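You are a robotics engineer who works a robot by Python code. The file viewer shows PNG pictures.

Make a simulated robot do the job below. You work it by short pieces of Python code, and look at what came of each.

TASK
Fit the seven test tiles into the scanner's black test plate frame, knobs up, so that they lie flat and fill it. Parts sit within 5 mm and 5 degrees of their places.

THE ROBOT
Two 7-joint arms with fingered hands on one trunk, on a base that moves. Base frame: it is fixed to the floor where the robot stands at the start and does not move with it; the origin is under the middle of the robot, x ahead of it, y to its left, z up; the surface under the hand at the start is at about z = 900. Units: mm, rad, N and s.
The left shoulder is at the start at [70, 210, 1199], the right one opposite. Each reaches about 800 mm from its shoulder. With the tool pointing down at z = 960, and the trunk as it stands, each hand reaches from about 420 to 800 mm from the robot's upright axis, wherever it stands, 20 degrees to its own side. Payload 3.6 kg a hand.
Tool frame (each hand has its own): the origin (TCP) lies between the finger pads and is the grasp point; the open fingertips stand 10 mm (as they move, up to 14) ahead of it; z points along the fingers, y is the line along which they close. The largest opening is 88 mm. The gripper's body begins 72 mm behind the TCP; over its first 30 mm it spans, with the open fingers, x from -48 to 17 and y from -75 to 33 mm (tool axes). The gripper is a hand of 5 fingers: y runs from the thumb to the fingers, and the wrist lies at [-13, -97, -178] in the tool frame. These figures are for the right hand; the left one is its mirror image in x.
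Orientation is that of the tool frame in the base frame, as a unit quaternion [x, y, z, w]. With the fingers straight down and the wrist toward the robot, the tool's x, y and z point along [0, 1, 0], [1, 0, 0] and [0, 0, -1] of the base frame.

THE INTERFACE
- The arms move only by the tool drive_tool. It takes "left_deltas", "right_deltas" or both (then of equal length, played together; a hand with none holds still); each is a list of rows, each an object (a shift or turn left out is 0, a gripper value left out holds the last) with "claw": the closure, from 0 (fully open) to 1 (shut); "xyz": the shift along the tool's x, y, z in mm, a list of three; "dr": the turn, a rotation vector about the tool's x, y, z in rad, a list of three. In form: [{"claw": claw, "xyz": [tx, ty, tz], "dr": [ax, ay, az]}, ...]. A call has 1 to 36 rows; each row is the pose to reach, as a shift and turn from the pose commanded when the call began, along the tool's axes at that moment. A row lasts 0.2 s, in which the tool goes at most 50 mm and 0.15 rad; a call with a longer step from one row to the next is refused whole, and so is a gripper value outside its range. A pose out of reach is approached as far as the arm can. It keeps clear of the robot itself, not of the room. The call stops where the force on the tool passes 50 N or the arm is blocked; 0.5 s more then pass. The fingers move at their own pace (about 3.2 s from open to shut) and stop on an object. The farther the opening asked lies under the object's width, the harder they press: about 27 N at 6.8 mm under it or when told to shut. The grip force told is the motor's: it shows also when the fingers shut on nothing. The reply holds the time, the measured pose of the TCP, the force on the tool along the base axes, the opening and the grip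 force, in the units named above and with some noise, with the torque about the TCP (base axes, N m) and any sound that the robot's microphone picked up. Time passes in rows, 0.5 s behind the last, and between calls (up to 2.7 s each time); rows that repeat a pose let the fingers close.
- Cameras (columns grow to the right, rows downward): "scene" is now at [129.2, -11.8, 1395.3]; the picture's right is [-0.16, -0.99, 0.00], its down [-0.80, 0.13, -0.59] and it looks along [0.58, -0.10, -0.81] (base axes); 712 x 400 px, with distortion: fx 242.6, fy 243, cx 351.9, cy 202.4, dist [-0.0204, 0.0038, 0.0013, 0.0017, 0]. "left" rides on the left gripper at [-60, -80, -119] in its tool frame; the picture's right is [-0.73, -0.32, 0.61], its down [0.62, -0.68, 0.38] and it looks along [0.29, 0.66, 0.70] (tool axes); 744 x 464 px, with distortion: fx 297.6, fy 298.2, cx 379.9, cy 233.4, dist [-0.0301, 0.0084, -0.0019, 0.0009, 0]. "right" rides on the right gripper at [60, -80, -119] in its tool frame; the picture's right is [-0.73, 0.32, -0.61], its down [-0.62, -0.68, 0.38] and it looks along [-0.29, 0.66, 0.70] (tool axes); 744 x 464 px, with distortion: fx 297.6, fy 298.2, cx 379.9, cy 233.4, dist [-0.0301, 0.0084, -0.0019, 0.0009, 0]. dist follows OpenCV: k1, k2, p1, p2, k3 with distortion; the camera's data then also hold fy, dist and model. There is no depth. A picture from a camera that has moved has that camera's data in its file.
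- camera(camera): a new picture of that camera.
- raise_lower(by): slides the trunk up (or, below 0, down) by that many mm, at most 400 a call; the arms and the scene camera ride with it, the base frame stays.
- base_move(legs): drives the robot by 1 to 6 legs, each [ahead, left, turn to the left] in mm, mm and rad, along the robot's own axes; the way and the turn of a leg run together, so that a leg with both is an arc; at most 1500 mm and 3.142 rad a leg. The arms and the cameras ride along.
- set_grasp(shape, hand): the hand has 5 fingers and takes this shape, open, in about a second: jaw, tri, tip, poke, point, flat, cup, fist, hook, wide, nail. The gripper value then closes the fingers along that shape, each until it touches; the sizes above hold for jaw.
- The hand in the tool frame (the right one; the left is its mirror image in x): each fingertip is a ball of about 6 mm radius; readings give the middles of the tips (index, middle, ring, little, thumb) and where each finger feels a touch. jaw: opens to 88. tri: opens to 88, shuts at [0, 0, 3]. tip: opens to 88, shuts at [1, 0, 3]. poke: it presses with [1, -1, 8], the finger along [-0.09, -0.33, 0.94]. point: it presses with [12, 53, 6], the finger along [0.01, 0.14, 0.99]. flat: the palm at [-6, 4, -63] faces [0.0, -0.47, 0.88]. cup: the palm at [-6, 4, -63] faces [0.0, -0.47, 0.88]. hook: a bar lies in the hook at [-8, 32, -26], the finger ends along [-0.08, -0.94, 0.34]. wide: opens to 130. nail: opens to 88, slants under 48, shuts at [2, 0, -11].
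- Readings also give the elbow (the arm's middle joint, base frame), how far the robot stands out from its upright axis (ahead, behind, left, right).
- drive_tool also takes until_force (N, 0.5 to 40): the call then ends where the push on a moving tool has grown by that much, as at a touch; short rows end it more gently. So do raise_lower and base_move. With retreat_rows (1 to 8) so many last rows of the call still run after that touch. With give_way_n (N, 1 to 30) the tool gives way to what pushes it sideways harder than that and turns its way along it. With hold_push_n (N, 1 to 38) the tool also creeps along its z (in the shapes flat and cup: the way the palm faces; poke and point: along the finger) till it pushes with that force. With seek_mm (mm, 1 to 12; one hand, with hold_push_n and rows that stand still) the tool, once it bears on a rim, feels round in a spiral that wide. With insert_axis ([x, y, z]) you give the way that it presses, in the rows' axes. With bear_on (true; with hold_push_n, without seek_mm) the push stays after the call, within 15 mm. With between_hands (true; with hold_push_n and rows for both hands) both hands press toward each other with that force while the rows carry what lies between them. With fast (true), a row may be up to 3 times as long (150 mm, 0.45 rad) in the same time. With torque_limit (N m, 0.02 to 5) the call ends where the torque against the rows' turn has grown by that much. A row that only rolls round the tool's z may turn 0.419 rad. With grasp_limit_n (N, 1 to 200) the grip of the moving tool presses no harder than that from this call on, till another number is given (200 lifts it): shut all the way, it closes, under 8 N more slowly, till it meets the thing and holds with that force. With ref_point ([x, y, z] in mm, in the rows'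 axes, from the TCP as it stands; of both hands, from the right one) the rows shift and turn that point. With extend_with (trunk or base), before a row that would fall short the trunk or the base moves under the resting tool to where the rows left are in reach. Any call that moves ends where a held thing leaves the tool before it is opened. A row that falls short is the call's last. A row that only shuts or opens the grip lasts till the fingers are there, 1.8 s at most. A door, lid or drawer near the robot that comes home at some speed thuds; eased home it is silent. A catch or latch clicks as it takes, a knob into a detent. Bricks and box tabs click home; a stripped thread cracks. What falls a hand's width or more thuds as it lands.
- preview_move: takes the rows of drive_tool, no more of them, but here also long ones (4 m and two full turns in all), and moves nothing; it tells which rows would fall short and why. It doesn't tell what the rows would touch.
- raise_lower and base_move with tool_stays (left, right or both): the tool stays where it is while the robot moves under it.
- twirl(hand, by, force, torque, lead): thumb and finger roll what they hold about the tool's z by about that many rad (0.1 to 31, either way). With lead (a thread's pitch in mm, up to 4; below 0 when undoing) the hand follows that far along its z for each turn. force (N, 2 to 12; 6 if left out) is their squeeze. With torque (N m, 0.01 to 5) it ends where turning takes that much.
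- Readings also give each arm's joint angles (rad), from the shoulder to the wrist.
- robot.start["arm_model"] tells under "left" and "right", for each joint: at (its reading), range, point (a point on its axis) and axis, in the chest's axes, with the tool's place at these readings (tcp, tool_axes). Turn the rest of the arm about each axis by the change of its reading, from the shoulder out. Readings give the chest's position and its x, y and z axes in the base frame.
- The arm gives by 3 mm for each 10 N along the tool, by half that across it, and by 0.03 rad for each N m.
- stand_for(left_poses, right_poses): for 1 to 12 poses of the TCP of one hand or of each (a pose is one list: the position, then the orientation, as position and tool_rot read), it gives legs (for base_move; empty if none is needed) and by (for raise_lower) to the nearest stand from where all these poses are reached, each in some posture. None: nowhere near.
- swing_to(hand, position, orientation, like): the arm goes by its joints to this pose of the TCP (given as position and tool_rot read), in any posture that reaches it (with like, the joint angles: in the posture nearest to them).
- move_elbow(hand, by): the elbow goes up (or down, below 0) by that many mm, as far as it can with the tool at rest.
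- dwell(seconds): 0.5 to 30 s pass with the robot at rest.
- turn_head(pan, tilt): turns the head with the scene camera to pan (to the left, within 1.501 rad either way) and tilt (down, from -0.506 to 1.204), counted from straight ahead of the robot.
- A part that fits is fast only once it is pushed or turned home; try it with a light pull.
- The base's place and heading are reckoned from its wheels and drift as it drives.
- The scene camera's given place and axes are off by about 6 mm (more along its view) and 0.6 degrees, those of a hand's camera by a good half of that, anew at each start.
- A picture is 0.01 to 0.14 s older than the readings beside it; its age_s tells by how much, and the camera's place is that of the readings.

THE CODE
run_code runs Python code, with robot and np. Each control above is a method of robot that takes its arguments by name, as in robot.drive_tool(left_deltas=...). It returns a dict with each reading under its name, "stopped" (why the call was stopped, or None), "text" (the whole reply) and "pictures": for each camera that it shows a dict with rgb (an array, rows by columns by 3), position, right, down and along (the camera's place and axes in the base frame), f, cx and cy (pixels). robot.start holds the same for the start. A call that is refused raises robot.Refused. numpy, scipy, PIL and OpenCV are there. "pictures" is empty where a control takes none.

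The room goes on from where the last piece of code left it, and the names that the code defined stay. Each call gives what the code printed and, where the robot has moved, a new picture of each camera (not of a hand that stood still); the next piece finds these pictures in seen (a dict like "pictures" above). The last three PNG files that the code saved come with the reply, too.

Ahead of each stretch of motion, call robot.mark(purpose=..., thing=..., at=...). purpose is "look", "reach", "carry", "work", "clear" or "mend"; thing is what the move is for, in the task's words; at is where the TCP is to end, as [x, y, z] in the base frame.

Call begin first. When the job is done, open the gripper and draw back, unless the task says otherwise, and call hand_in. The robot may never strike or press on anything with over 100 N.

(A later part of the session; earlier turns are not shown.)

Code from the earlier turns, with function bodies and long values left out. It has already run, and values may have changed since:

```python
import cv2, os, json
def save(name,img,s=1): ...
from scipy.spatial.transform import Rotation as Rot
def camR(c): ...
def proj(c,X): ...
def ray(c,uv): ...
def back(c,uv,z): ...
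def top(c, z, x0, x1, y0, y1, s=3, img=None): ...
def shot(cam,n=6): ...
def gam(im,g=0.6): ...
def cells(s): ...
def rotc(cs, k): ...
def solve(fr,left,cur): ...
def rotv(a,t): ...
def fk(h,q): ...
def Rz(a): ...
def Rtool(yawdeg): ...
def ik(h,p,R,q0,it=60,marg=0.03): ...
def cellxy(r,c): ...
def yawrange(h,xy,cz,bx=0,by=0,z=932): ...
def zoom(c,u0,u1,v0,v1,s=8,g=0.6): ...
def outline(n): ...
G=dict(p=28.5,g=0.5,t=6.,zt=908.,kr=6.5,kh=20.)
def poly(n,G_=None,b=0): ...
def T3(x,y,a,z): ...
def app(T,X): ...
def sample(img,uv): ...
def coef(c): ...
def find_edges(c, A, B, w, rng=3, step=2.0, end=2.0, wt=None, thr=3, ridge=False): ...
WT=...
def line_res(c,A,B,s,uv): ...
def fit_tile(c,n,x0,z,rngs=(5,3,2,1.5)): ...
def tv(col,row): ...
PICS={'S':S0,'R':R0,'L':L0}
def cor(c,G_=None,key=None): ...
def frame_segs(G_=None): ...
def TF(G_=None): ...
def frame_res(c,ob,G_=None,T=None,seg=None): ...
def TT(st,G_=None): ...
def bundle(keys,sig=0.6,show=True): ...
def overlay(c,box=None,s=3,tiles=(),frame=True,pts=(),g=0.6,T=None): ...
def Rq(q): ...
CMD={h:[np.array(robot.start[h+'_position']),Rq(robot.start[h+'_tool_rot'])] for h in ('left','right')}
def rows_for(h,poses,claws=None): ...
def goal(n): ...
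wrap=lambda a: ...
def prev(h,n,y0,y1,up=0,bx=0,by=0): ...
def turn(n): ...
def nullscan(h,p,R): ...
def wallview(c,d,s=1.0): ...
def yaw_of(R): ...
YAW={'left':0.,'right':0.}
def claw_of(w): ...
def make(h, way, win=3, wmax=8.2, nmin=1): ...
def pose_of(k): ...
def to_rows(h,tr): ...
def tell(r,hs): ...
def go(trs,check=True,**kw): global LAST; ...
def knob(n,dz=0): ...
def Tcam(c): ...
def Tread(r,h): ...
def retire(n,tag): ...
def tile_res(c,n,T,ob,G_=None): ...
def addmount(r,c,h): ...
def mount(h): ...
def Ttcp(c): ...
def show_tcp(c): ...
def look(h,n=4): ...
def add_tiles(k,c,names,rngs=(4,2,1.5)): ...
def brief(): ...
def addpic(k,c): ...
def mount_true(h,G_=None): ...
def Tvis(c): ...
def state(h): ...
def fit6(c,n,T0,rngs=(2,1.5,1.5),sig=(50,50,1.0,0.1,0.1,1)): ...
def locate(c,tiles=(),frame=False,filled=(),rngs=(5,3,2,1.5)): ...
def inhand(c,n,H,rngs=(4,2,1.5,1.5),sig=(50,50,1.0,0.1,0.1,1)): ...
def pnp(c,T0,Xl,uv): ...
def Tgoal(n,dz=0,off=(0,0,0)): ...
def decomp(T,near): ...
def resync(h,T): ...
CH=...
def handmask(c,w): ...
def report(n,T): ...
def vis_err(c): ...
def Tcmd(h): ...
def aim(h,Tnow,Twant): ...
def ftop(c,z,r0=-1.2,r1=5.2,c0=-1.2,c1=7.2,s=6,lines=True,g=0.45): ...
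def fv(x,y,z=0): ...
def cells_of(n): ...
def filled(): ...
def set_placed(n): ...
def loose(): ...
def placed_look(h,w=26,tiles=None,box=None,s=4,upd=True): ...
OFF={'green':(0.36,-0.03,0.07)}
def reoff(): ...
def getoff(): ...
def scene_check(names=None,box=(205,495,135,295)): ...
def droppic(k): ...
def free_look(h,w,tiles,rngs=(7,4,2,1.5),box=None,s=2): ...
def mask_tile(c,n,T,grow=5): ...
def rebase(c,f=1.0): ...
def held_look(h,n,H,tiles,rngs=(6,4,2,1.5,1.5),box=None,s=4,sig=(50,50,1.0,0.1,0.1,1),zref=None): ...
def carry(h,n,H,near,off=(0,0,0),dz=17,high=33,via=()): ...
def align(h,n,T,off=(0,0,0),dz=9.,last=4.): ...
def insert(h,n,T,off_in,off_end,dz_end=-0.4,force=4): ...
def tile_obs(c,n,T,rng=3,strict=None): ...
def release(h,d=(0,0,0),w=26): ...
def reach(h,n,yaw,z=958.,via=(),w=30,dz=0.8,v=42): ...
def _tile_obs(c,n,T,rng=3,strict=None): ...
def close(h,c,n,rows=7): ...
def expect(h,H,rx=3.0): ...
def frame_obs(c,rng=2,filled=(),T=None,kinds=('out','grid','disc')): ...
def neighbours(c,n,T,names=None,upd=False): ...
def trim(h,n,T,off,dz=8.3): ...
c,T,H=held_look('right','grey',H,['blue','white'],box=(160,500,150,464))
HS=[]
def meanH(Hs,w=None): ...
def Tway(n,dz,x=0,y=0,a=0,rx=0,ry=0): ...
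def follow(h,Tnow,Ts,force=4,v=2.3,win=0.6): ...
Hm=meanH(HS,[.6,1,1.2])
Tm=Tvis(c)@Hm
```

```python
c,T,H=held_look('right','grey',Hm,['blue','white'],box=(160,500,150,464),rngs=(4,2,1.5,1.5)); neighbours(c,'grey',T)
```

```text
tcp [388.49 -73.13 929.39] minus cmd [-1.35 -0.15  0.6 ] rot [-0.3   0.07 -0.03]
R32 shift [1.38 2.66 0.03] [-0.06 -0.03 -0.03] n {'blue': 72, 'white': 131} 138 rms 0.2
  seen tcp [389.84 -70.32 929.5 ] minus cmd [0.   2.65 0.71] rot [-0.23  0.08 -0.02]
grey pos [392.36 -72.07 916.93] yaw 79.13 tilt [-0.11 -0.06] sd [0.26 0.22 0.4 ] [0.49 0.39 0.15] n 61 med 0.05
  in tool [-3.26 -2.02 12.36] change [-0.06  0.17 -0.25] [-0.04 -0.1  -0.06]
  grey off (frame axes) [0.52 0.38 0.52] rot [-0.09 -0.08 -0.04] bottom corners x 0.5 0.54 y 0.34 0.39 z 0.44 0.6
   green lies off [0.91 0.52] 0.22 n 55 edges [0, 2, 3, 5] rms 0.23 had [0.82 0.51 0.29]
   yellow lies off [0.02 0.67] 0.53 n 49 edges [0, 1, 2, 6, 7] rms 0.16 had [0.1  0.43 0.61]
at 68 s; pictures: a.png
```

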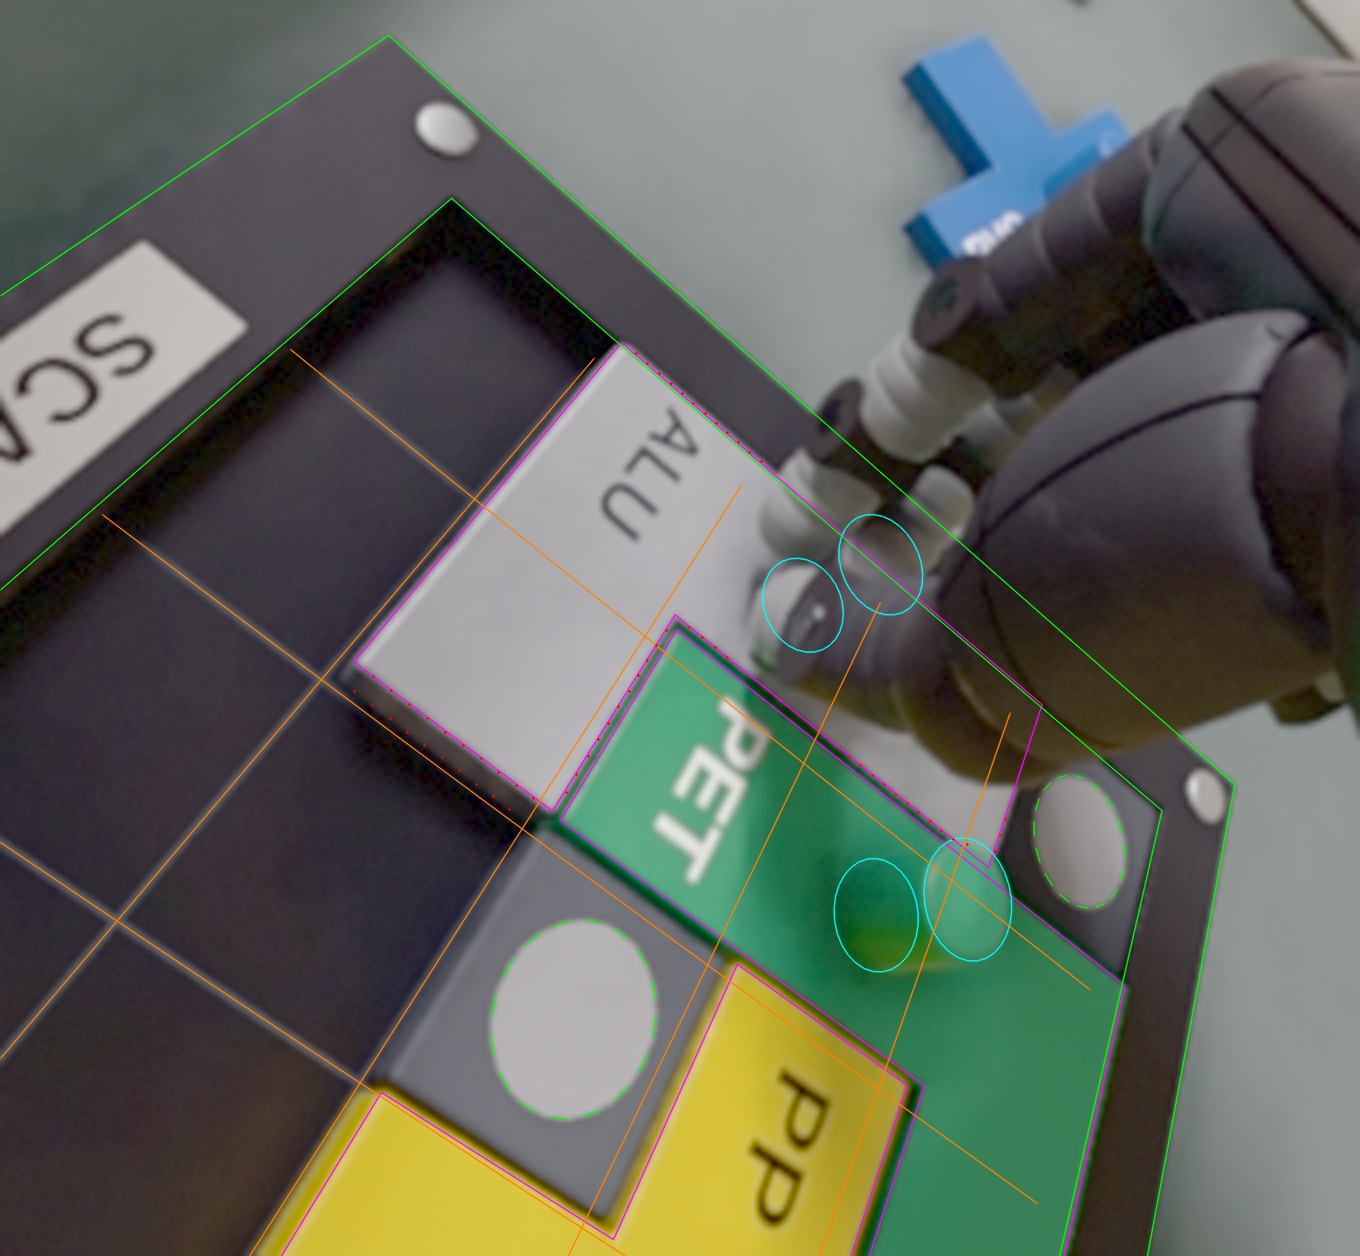

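```python
robot.mark(purpose='clear',thing='grey test tile',at=[float(a) for a in CMD['right'][0]])
r=release('right',w=26)
```

```text
right t 69.3 pos [388.8, -72.1, 928.7] err [-1.   0.9 -0.1] yaw 83.7 roterr [-0.25  0.21 -0.13] F [-0.3, 0.1, -0.1] M [0.01, -0.04, -0.03] w 26.7 gf 0.0
   q [1.74, 0.848, -2.115, 2.126, 1.77, -0.503, -0.408] elbow [291.6, -426.7, 1224.0] chest [2.3, 1.2, 1198.5]
   stopped None {'left_mean force': [0.18, -0.02, 0.0], 'right_mean force': [-1.16, 0.26, 0.16], "right joints allow a turn about the tool's z of": [0.0, -2.793]}
at 69 s; pictures: scene, right
```

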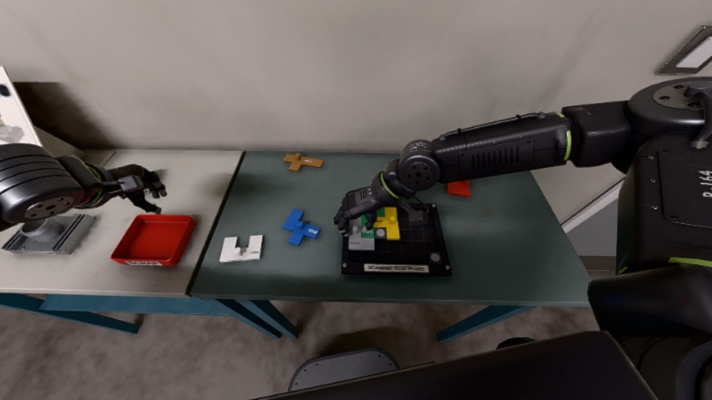

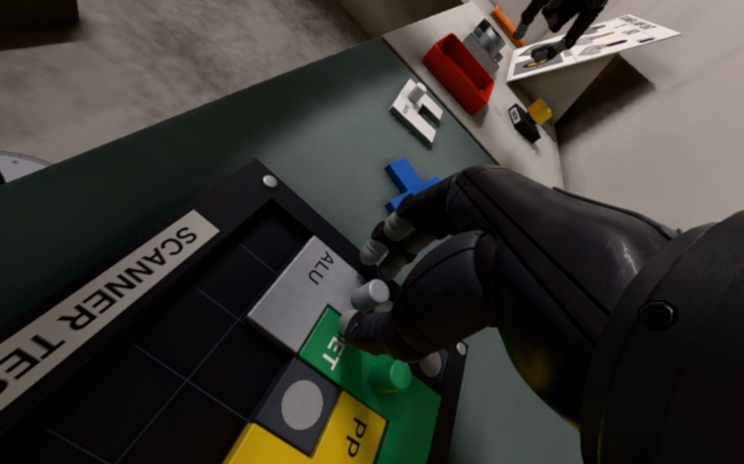

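```python
set_placed('grey'); OFF['grey']=(.5,.4,0); reoff(); c=placed_look('right',26,tiles=['blue','white'],box=(160,500,150,464)); getoff()
rebase(c,0.6)
def prev2(h,n,y0,d,rx=-4,ry=0):
    a=knob(n); b=np.array([*goal(n)[:2],928.]); U=np.array([0,0,36]); p0=CMD[h][0]+U; ys=YAW[h]; Rt=Rot.from_rotvec(np.radians([rx,ry,0])).as_matrix()
    W=[(p0+(a+U-p0)*t,Rtool(ys+(y0-ys)*t)) for t in (0,.33,.66,1)]+[(a,Rtool(y0)),(a+U,Rtool(y0))]+[(a+U+(b-a)*t,Rtool(y0+d*t)@Rt) for t in np.linspace(0,1,7)[1:]]+[(b,Rtool(y0+d)@Rt)]
    return robot.preview_move(**{h+'_deltas':rows_for(h,W)})['text'].split('\n'+h+' fingertips')[0]
for y0 in (125,135,145,155,165): print(y0,prev2('right','white',y0,turn('white')-360+5)[:400])
```

```text
tcp [389.64 -72.44 928.47] minus cmd [-0.2   0.54 -0.32] rot [-0.24  0.08 -0.16]
R33 shift [1.12 2.31 0.49] [-0.05  0.04  0.02] n {'blue': 71, 'white': 131} 133 rms 0.2
  seen tcp [390.63 -70.03 928.96] minus cmd [0.78 2.95 0.17] rot [-0.22  0.11 -0.1 ]
   green lies off [0.84 0.51] 0.21 n 67 edges 5 rms 0.21
   yellow lies off [0.01 0.67] 0.56 n 49 edges 5 rms 0.14
   grey lies off [0.55 0.55] 0.02 n 53 edges 4 rms 0.11
125 every row is in reach
135 every row is in reach
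145 every row is in reach
155 every row is in reach
165 right hand would fall short: row 9, 10, 11, 12, 13 (row 9: joint 3 at its end (1 is at the shoulder); short by 6.0 mm and 0.052 rad; another posture of the arm reaches the last pose; with extend_with the robot looks for a place from which the rows are in reach)
at 69 s; pictures: scene, a.png
```

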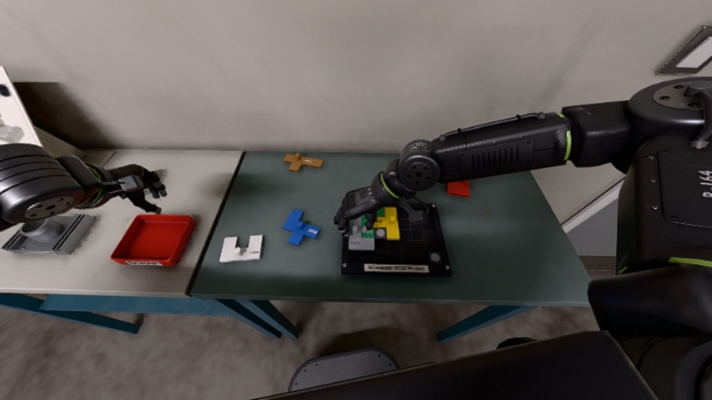

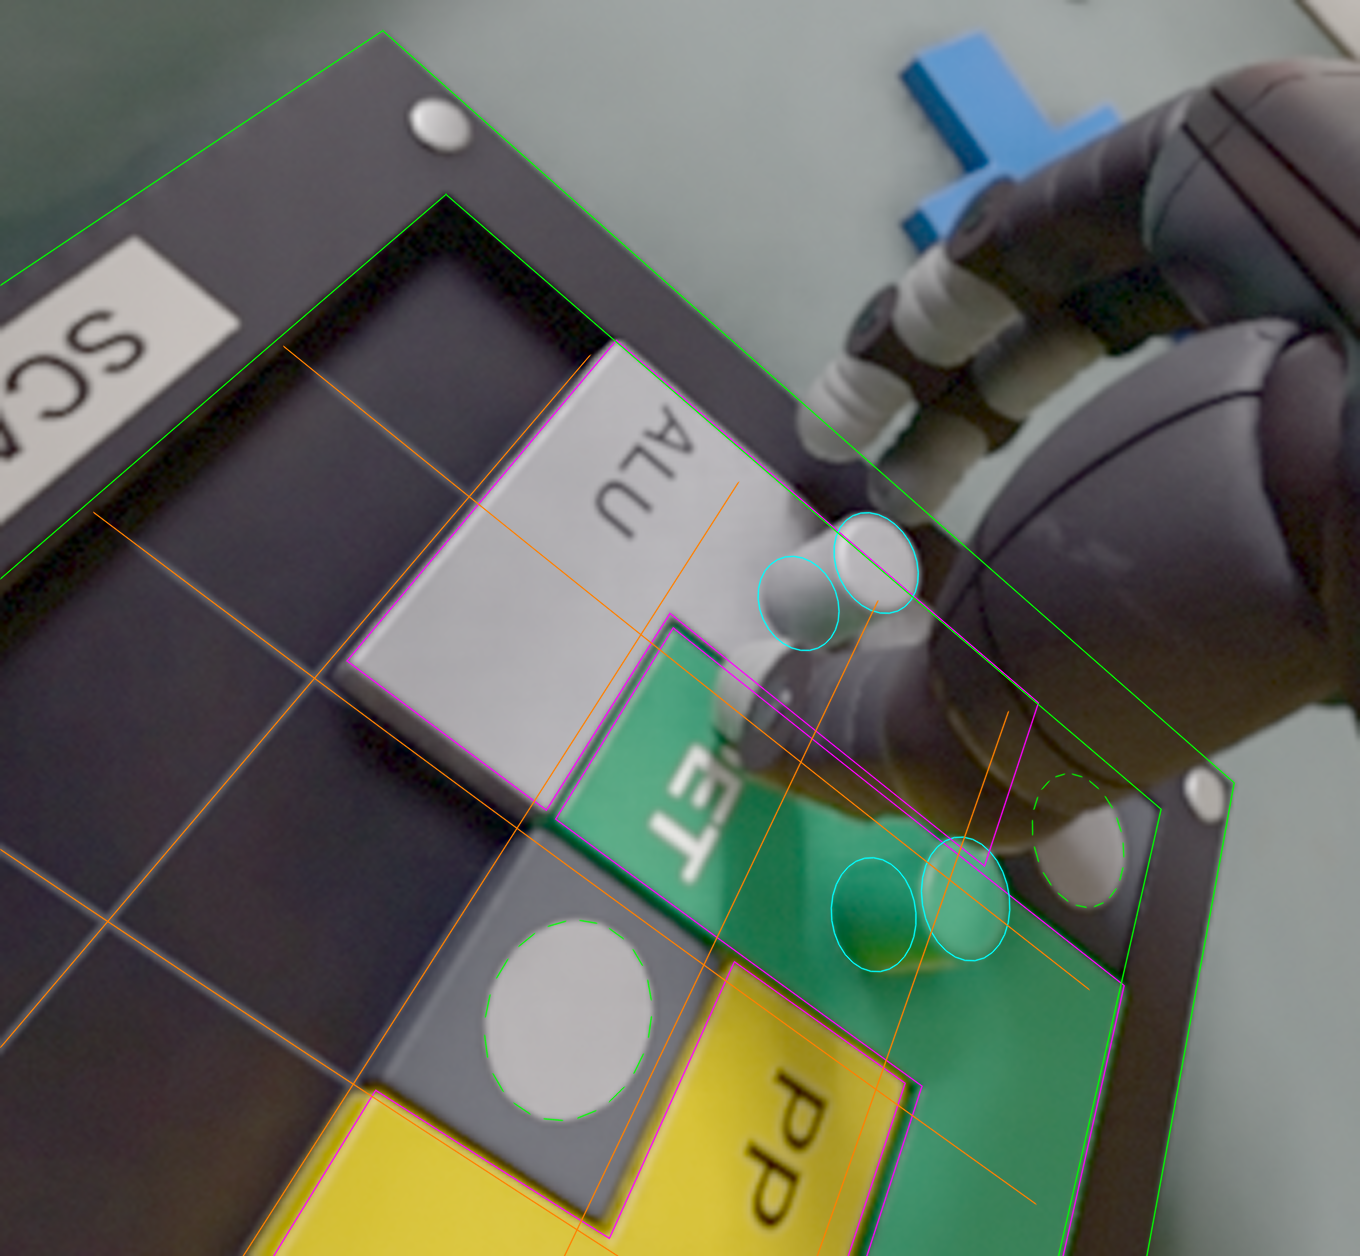

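```python
r=go({'right':reach('right','white',140,v=36)})
```

```text
14
right t 72.6 pos [382.8, 178.5, 922.7] err [-0.7  0.5 -1.7] yaw 139.9 roterr [-0.26  0.01 -0.1 ] F [0.4, 1.0, 0.7] M [-0.02, 0.0, -0.01] w 30.6 gf 0.0
   q [1.428, -0.112, -1.702, 1.211, 2.098, -1.171, -1.283] elbow [369.1, -149.7, 1150.7] chest [2.8, 0.9, 1197.2]
   stopped None {"right joints allow a turn about the tool's z of": [0.873, -0.349]}
at 73 s; pictures: scene, right
```

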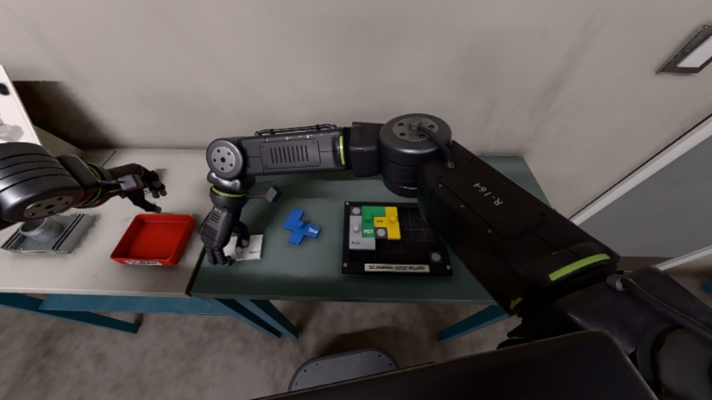

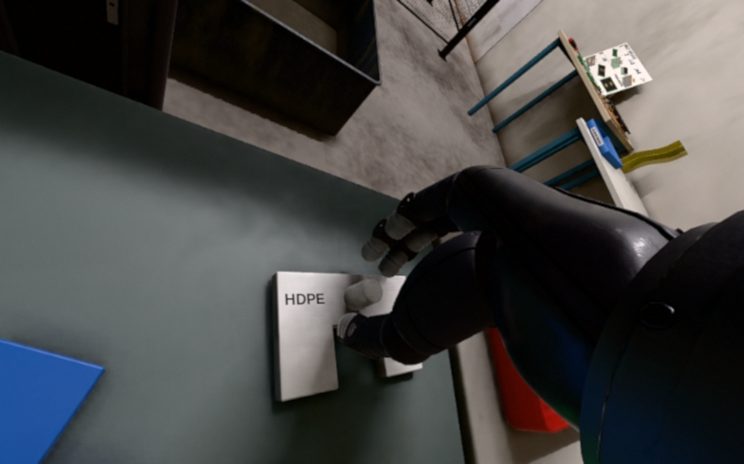

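```python
c=free_look('right',30,['white'],rngs=(9,6,4,2,1.5)); print('tile in tool',(np.linalg.inv(Tvis(c))@TT('white'))[:3,3])
x,ob,e=fit_tile(cor(c),'white',[G['white'+a] for a in 'xya'],TT('white')[2,3],(3,2,1.5)); print(x-[G['white'+a] for a in 'xya'],len(ob),e)
```

```text
tcp [382.44 178.21 922.25] minus cmd [-1.04  0.17 -2.11] rot [-0.29  0.09  0.01]
R34 shift [-0.69  2.39  1.05] [-0.02 -0.07  0.02] n {'white': 92} 0 rms 0.26
  seen tcp [381.73 180.76 923.44] minus cmd [-1.75  2.73 -0.92] rot [-0.21  0.09  0.01]
tile in tool [ 0.9149 -3.0803 12.8861]
[ 0.0133 -0.0007 -0.0004] 93 0.28398518035235193
at 73 s; pictures: a.png
```

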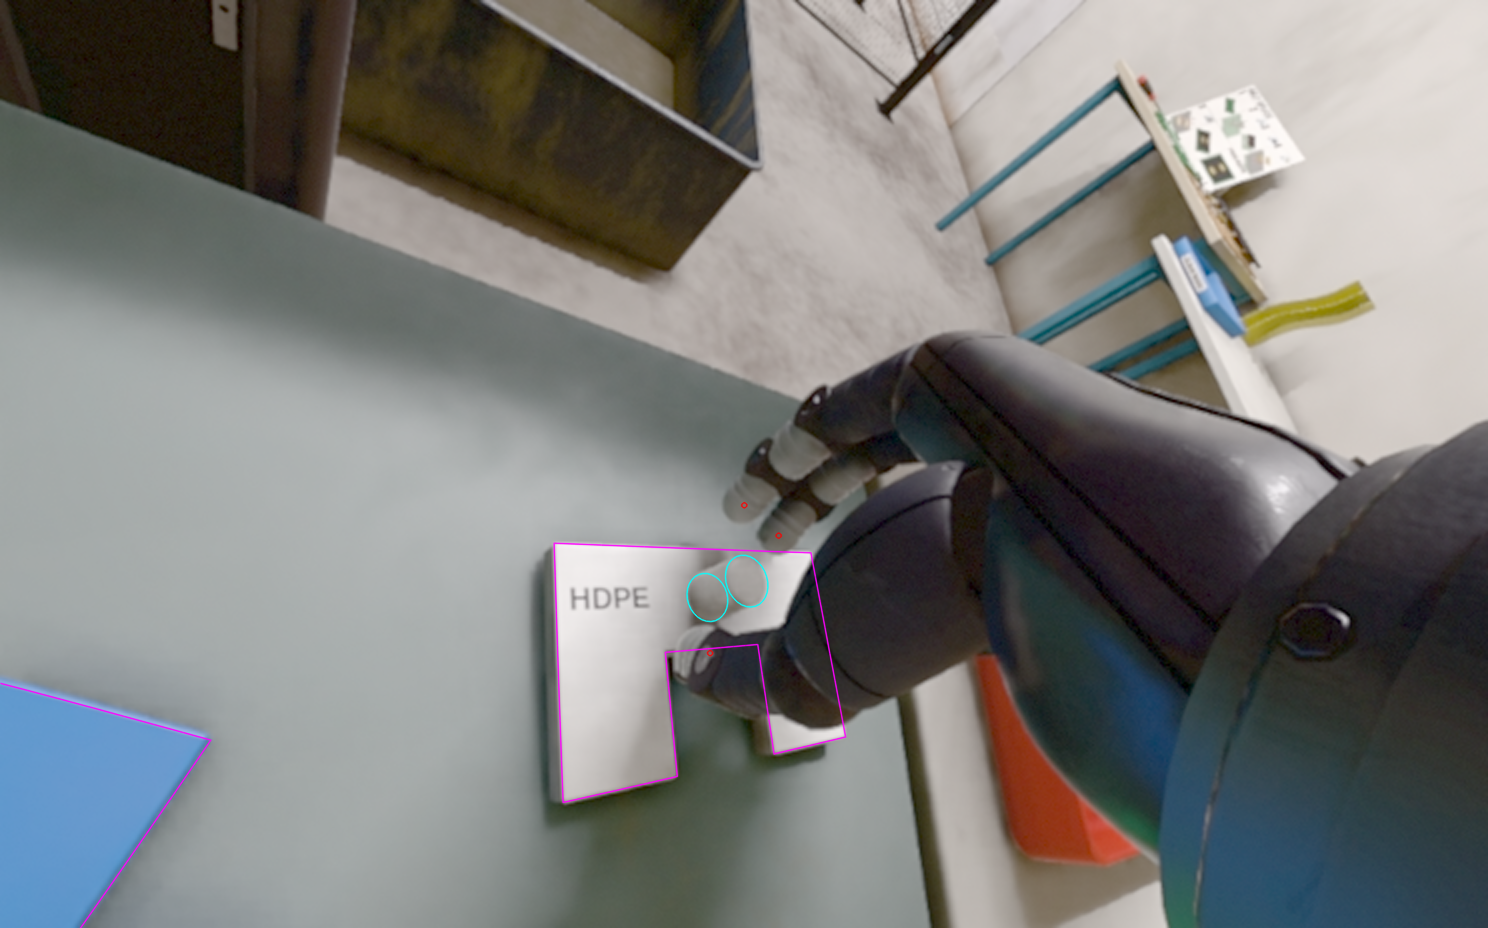

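```python
r=close('right',c,'white')
```

```text
right t 75.7 pos [383.8, 176.2, 922.7] err [-0.9  0.7 -2.3] yaw 139.9 roterr [-0.26  0.01 -0.1 ] F [0.3, 0.8, 0.2] M [-0.04, 0.0, 0.01] w 8.1 gf 5.5
   q [1.428, -0.101, -1.702, 1.218, 2.1, -1.171, -1.285] elbow [368.1, -153.9, 1152.5] chest [2.8, 0.9, 1197.2]
   stopped None {'left_mean force': [-0.06, -0.09, 0.16], 'right_mean force': [-0.15, 0.06, -0.18], 'right_touch': [[2.8, 3.3, 3.3], [-4.9, 5.4, 2.8], None, None, [-1.2, -7.4, 2.5]], "right joints allow a turn about the tool's z of": [0.873, -0.349]}
[[7.5, 4.8, 2.5], [-6.9, 8.2, 3.4], [-21.0, -6.7, -53.1], [-31.0, -5.2, -58.2], [0.3, -12.3, 2.2]]
at 76 s; pictures: scene, right
```

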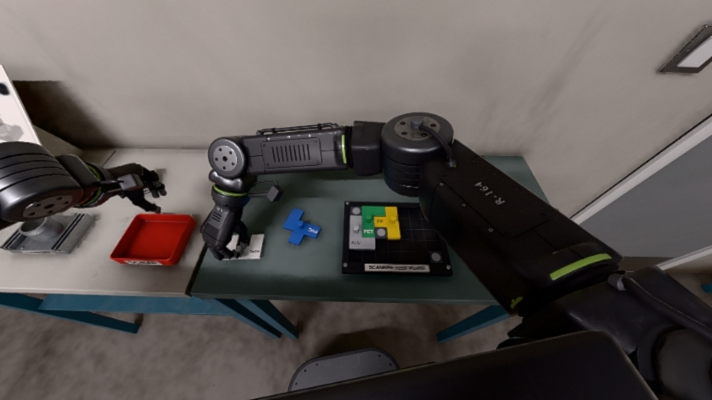

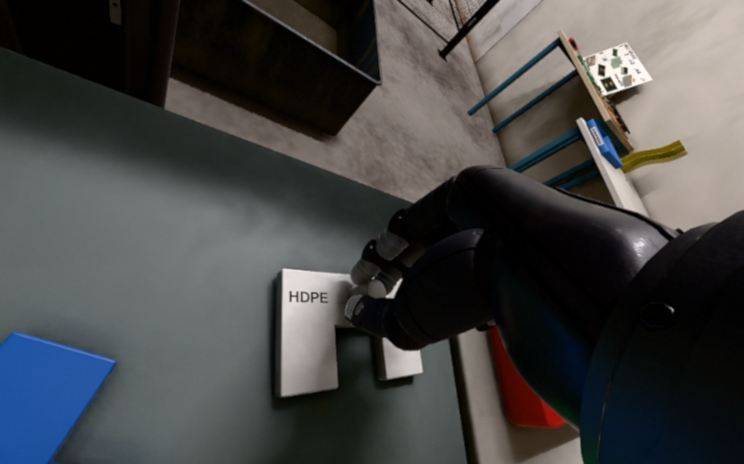

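```python
c,T,H=held_look('right','white',None,['blue']); H0=H.copy()
```

```text
tcp [383.44 175.75 922.22] minus cmd [-1.3   0.22 -2.75] rot [-0.31  0.08  0.07]
R35 shift [-0.65  0.36  0.04] [-0.01 -0.01 -0.01] n {'blue': 10} 0 rms 0.17
  seen tcp [382.76 176.13 922.28] minus cmd [-1.98  0.61 -2.69] rot [-0.3   0.1   0.06]
white pos [385.2  175.08 909.92] yaw -6.82 tilt [0.08 1.45] sd [0.05 0.1  0.18] [0.23 0.38 0.11] n 117 med 0.09
  in tool [-0.82 -2.52 12.37] change [ 1.16 -3.21  0.65] [-1.15  0.9   2.38]
at 76 s; pictures: a.png
```

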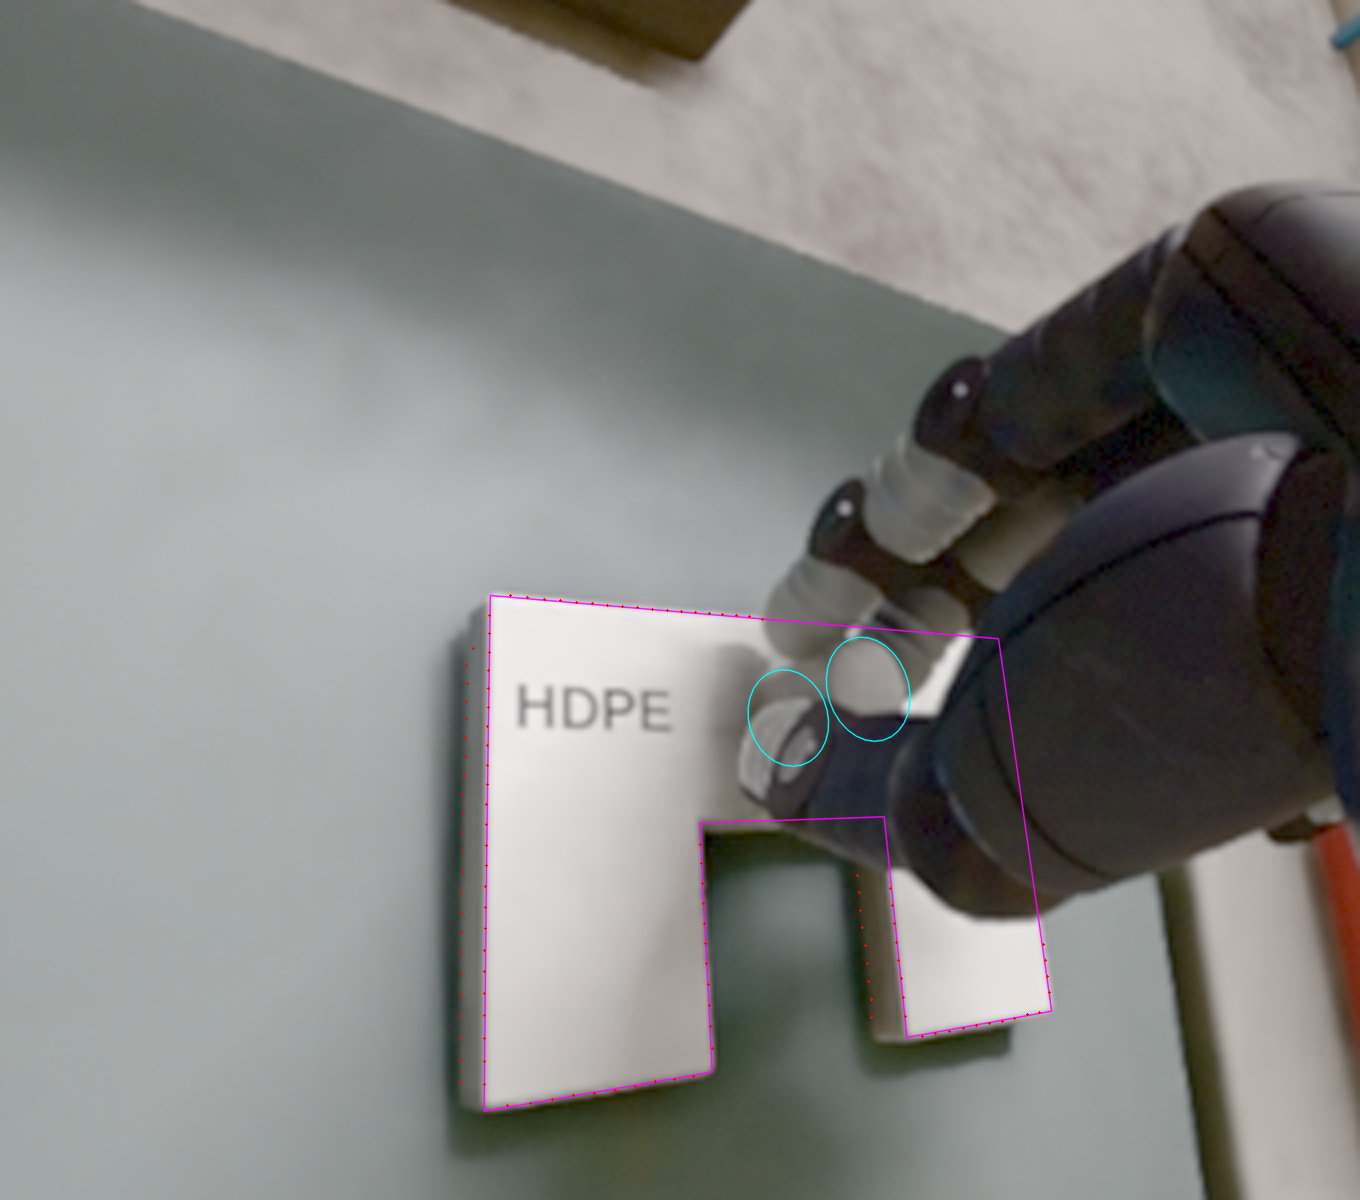

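```python
H=expect('right',H)
r=carry('right','white',H,-42,(-1,-0.5,0),dz=21,high=39)
```

```text
{'p': array([ 421.8665, -221.4431,  948.7077]), 'yaw': np.float64(-43.94172968119841), 'tilt': array([-0.0282, -0.0147, -0.    ])}
30
right t 82.1 pos [420.2, -221.6, 947.5] err [-1.7 -0.2 -1.2] yaw -43.8 roterr [-0.42  0.35  0.09] F [0.0, 0.0, -0.7] M [-0.02, -0.02, -0.01] w 5.9 gf 5.6
   q [2.161, 0.59, -2.545, 2.354, 1.035, -1.34, 2.546] elbow [304.2, -366.0, 1324.2] chest [2.1, 0.5, 1198.6]
   stopped None {'right_touch': [[2.8, 2.0, 3.3], [-6.7, 4.7, 3.8], None, None, [-2.6, -6.6, 1.6]], "right joints allow a turn about the tool's z of": [0.873, -1.571]}
[[7.5, 3.7, 2.8], [-7.7, 9.4, 3.1], [-22.0, -4.2, -54.9], [-30.3, -5.0, -58.9], [-0.8, -11.3, 1.9]]
at 82 s; pictures: scene, right
```

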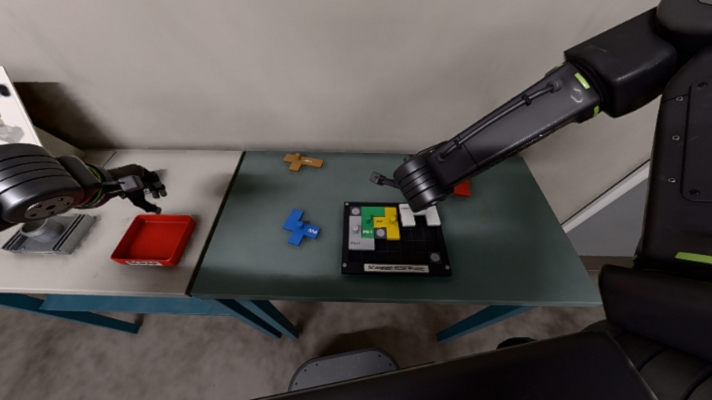

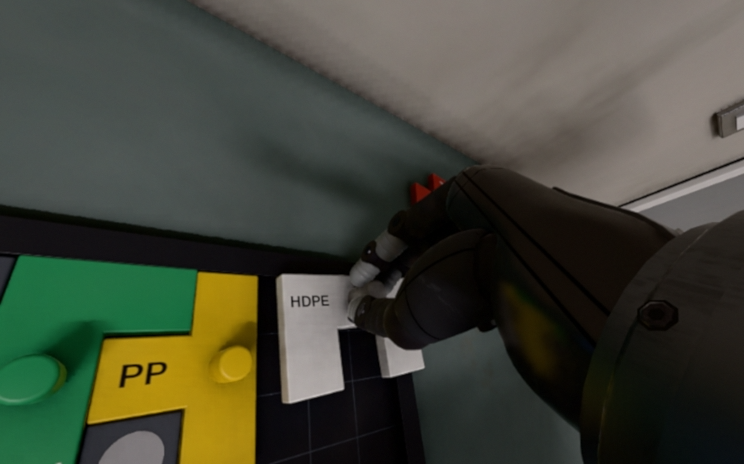

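```python
c,T,H=held_look('right','white',H,['red'],rngs=(8,6,4,2,1.5,1.5),box=(160,500,150,464)); neighbours(c,'white',T); HS=[H]
```

```text
tcp [ 420.   -221.87  949.18] minus cmd [-1.86 -0.43  0.47] rot [-0.25  0.32 -0.06]
R36 shift [ 0.6  -1.43 -0.09] [-0.02  0.    0.06] n {'red': 40} 75 rms 0.18
  seen tcp [ 420.65 -223.32  949.11] minus cmd [-1.22 -1.88  0.41] rot [-0.27  0.35 -0.  ]
white pos [ 418.5  -220.38  937.73] yaw 172.91 tilt [-4.44 -0.73] sd [0.07 0.13 0.26] [0.42 0.64 0.14] n 79 med 0.11
  in tool [ 0.83 -3.92 11.26] change [ 1.64 -0.91  0.04] [-3.64 -2.26 -3.72]
  white off (frame axes) [-1.77 -0.77 21.32] rot [-4.27 -1.42  3.7 ] bottom corners x -4.24 1.15 y -4.18 -0.2 z 17.31 24.75
   green lies off [0.68 0.48] -0.03 n 59 edges [0, 2, 3, 4, 5] rms 0.31 had [0.84 0.51 0.21]
   yellow lies off [0.04 0.46] 0.73 n 86 edges [0, 1, 3, 4, 6, 7] rms 0.37 had [0.01 0.67 0.56]
at 82 s; pictures: a.png
```

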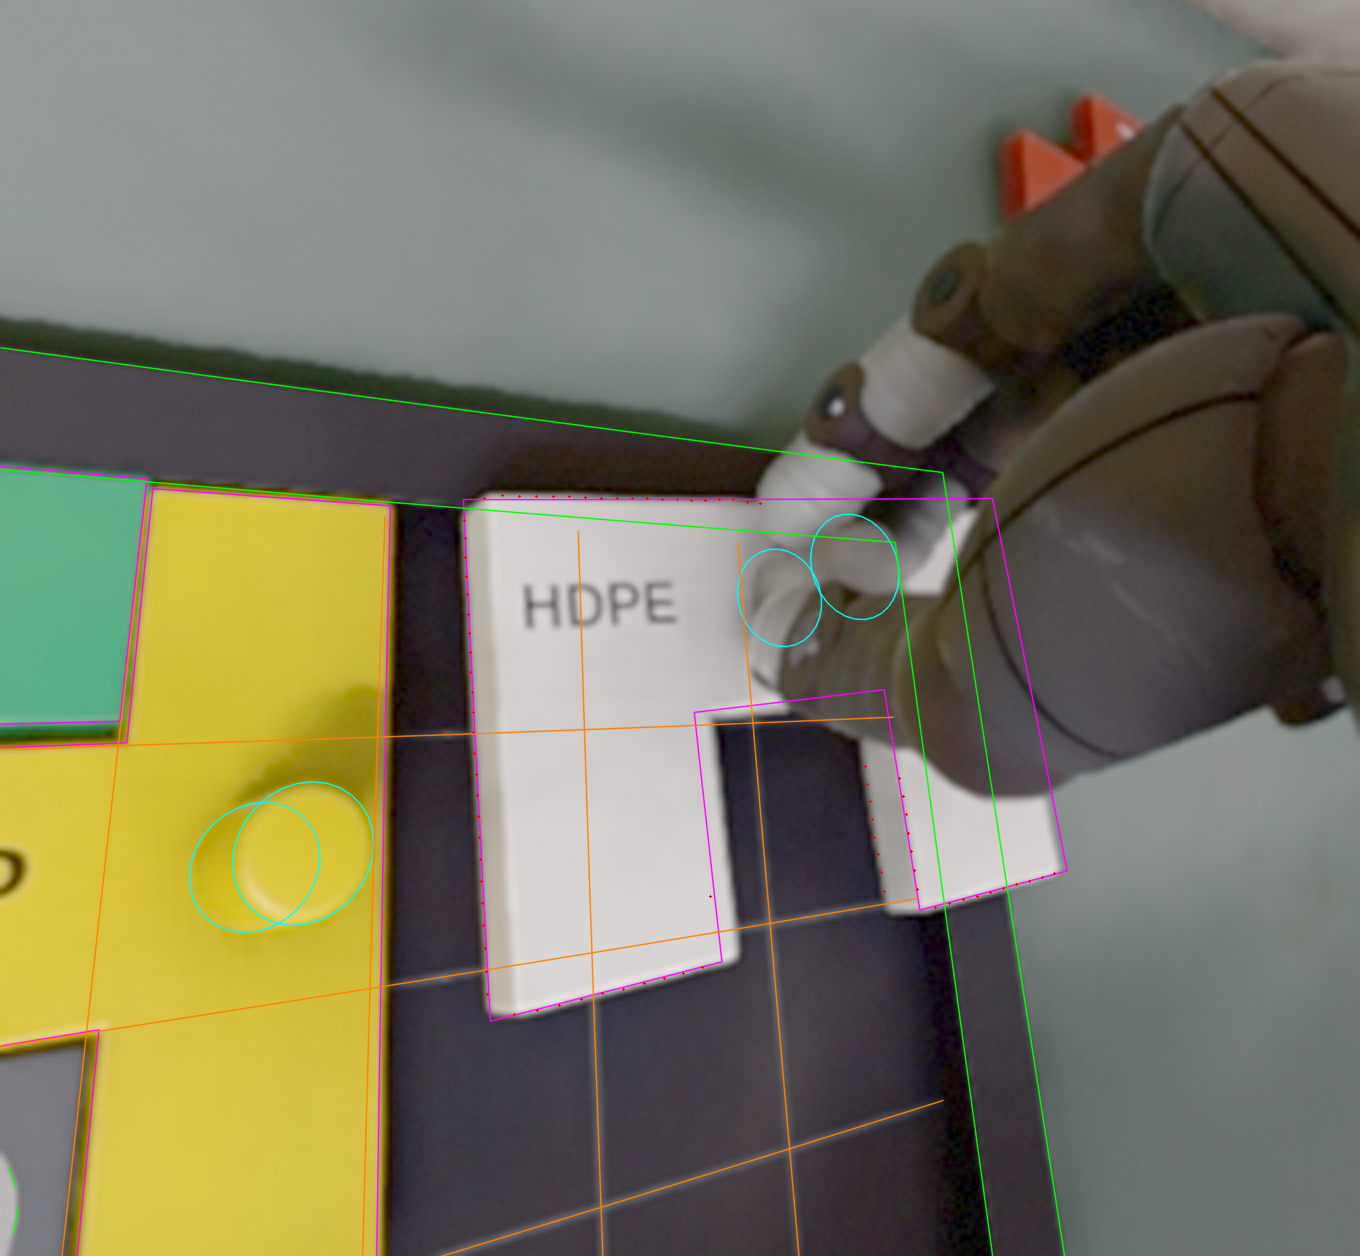

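```python
def _tile_obs(c,n,T,rng=3,strict=None):
    strict=(c['cam']!='scene' and np.linalg.norm(T[:3,3]-c['position'])<300) if strict is None else strict
    Pw=app(T,poly(n)); ob=[]; nm=n.rstrip('0123456789@')
    kn=proj(c,app(T,np.array([[G['kr']*np.cos(a),G['kr']*np.sin(a),z] for z in (0,G['kh']) for a in np.linspace(0,6.28,24)])))
    hull=cv2.convexHull(kn.astype(np.float32)); dn=-T[:3,2]*G['t']; topf=proj(c,Pw).astype(np.float32)
    for i in range(len(Pw)):
        A,B=Pw[i],Pw[(i+1)%len(Pw)]; w=np.cross(T[:3,2],B-A); w/=np.linalg.norm(w)
        M=(A+B)/2; q=proj(c,np.array([M,M+(B-A)*.02,M+dn])); tg=q[1]-q[0]; tg/=np.linalg.norm(tg)+1e-9
        sw=abs((q[2]-q[0])@[tg[1],-tg[0]]) if (c['position']-M)@w<0 else 0
        if sw<=0.7: jobs=[(0,0,CH[nm])]
        elif nm=='grey': jobs=([(0,1,WT[nm])] if (sw>2.8 or rng>2 or not strict) else [])+([(1,0,WT[nm])] if sw>2.8 and rng<=2 else [])
        else: jobs=[(1,0,CH[nm])]+([(0,1,WT[nm])] if sw>(4 if nm=='white' else 2.8) and rng<=2 else [])
        if not strict and sw<2.8: jobs=[(0,0,WT[nm])]
        for lv,bv,wt in jobs:
            uv,s=find_edges(c,A+lv*dn,B+lv*dn,w,rng,wt=wt,end=2.5,thr=2)
            for u,ss in zip(uv,s):
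                pt=(float(u[0]),float(u[1]))
                if lv and sw>3 and cv2.pointPolygonTest(topf,pt,True)>-2: continue
                if cv2.pointPolygonTest(hull,pt,True)<-2.5: ob.append((i,ss,u[0],u[1],lv,bv))
    return np.array(ob).reshape(-1,6)
c,T,H=held_look('right','white',expect('right',H0),['red','green@','yellow@'],rngs=(8,6,4,2,1.5,1.5),box=(160,500,150,464)); neighbours(c,'white',T); HS=[H]
```

```text
tcp [ 420.01 -221.86  949.14] minus cmd [-1.86 -0.42  0.43] rot [-0.26  0.32 -0.05]
R37 shift [ 0.85 -1.25 -0.05] [ 0.02 -0.03  0.06] n {'red': 40, 'green@': 59, 'yellow@': 86} 75 rms 0.27
  seen tcp [ 420.76 -223.19  949.14] minus cmd [-1.11 -1.75  0.43] rot [-0.3   0.38 -0.04]
white pos [ 418.18 -222.68  936.3 ] yaw 172.47 tilt [-0.53 -0.66] sd [0.05 0.1  0.19] [0.23 0.34 0.1 ] n 121 med 0.07
  in tool [-1.19 -2.58 12.79] change [-0.37  0.42  1.57] [-0.97  0.63 -3.32]
  white off (frame axes) [-1.65 -3.09 19.89] rot [-0.42 -0.74  3.31] bottom corners x -3.96 0.9 y -5.59 -2.29 z 19.05 20.38
   green lies off [0.84 0.62] -0.07 n 59 edges [0, 2, 3, 4, 5] rms 0.31 had [0.84 0.51 0.21]
   yellow lies off [0.16 0.6 ] 0.69 n 86 edges [0, 1, 3, 4, 6, 7] rms 0.39 had [0.01 0.67 0.56]
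at 82 s; pictures: a.png
```

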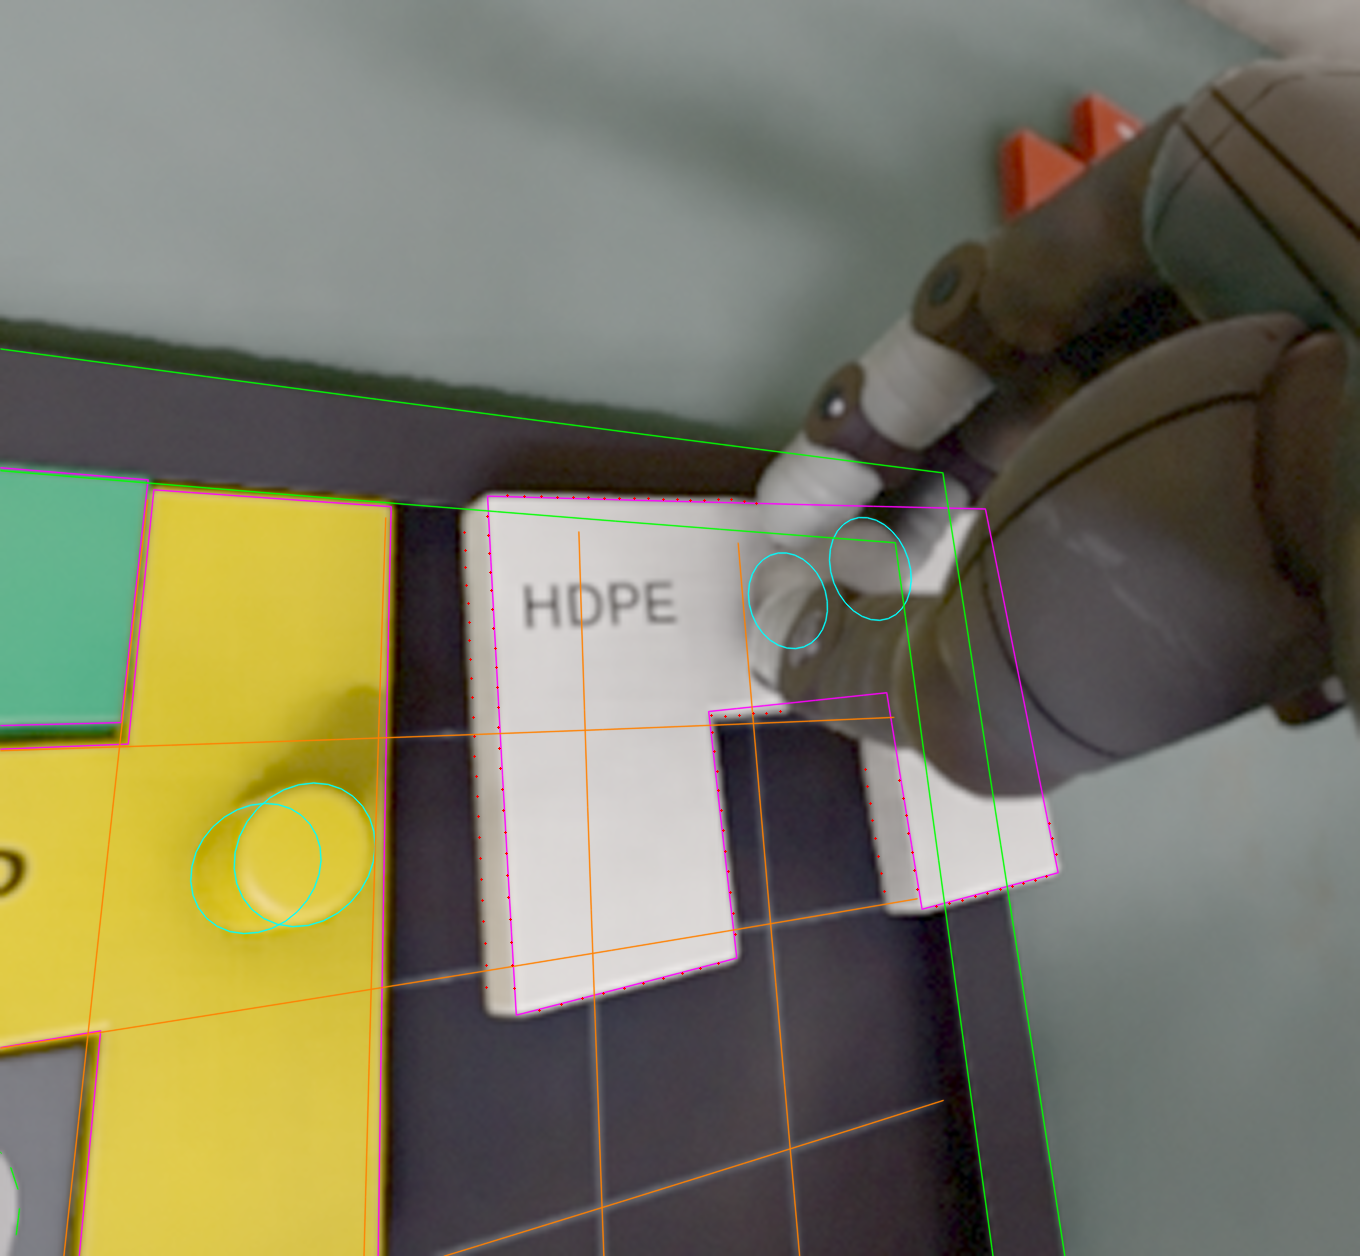

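```python
r=align('right','white',T,(-1.6,0.4,0.4),dz=9.0)
```

```text
{'p': array([ 422.7645, -218.3365,  937.7817]), 'yaw': np.float64(-46.84270319280557), 'tilt': array([-0.019 , -0.0022, -0.    ])}
right t 83.2 pos [421.2, -218.8, 936.8] err [-1.6 -0.5 -1. ] yaw -46.8 roterr [-0.14  0.13  0.02] F [0.0, -0.8, 0.0] M [0.04, 0.03, 0.03] w 5.9 gf 5.8
   q [2.115, 0.574, -2.529, 2.325, 1.052, -1.349, 2.588] elbow [306.6, -360.9, 1318.2] chest [2.1, 0.7, 1198.6]
   stopped None {'right_touch': [[3.4, 2.6, 2.8], [-6.3, 5.3, 3.3], None, None, [-2.4, -6.0, 1.8]], "right joints allow a turn about the tool's z of": [0.873, -1.571]}
at 83 s; pictures: scene, right
```

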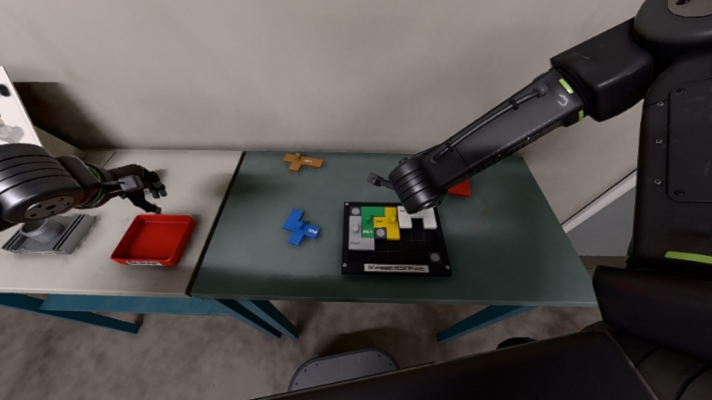

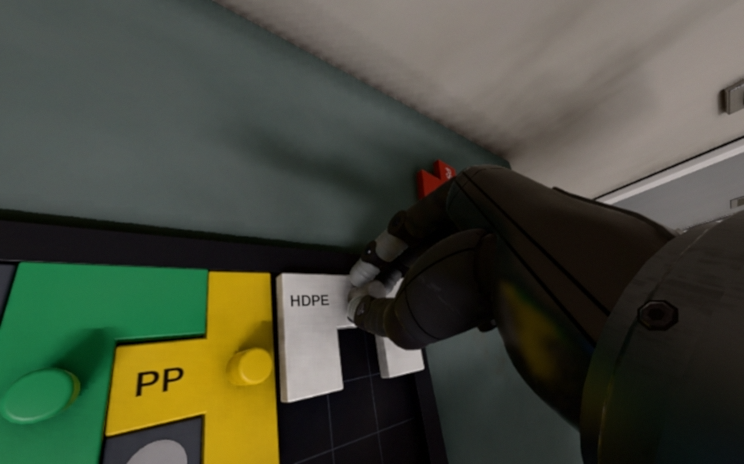

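```python
c,T,H=held_look('right','white',H,['red','green@','yellow@'],box=(160,500,150,464)); HS.append(H)
```

```text
tcp [ 421.89 -219.09  937.09] minus cmd [-0.88 -0.75 -0.69] rot [-0.09  0.01  0.09]
R38 shift [-0.95 -1.11  1.67] [ 0.12 -0.    0.06] n {'red': 61, 'green@': 56, 'yellow@': 68} 71 rms 0.26
  seen tcp [ 420.62 -220.17  938.7 ] minus cmd [-2.15 -1.84  0.92] rot [-0.07  0.14  0.05]
white pos [ 418.03 -219.36  925.79] yaw 168.99 tilt [ 0.16 -0.17] sd [0.05 0.1  0.19] [0.25 0.34 0.1 ] n 122 med 0.1
  in tool [-1.14 -2.55 12.9 ] change [0.04 0.03 0.1 ] [ 0.04 -0.11  0.66]
  white off (frame axes) [-2.42  0.15  9.38] rot [ 0.19 -0.14 -0.17] bottom corners x -2.53 -2.28 y 0.13 0.3 z 9.14 9.54
at 83 s; pictures: a.png
```

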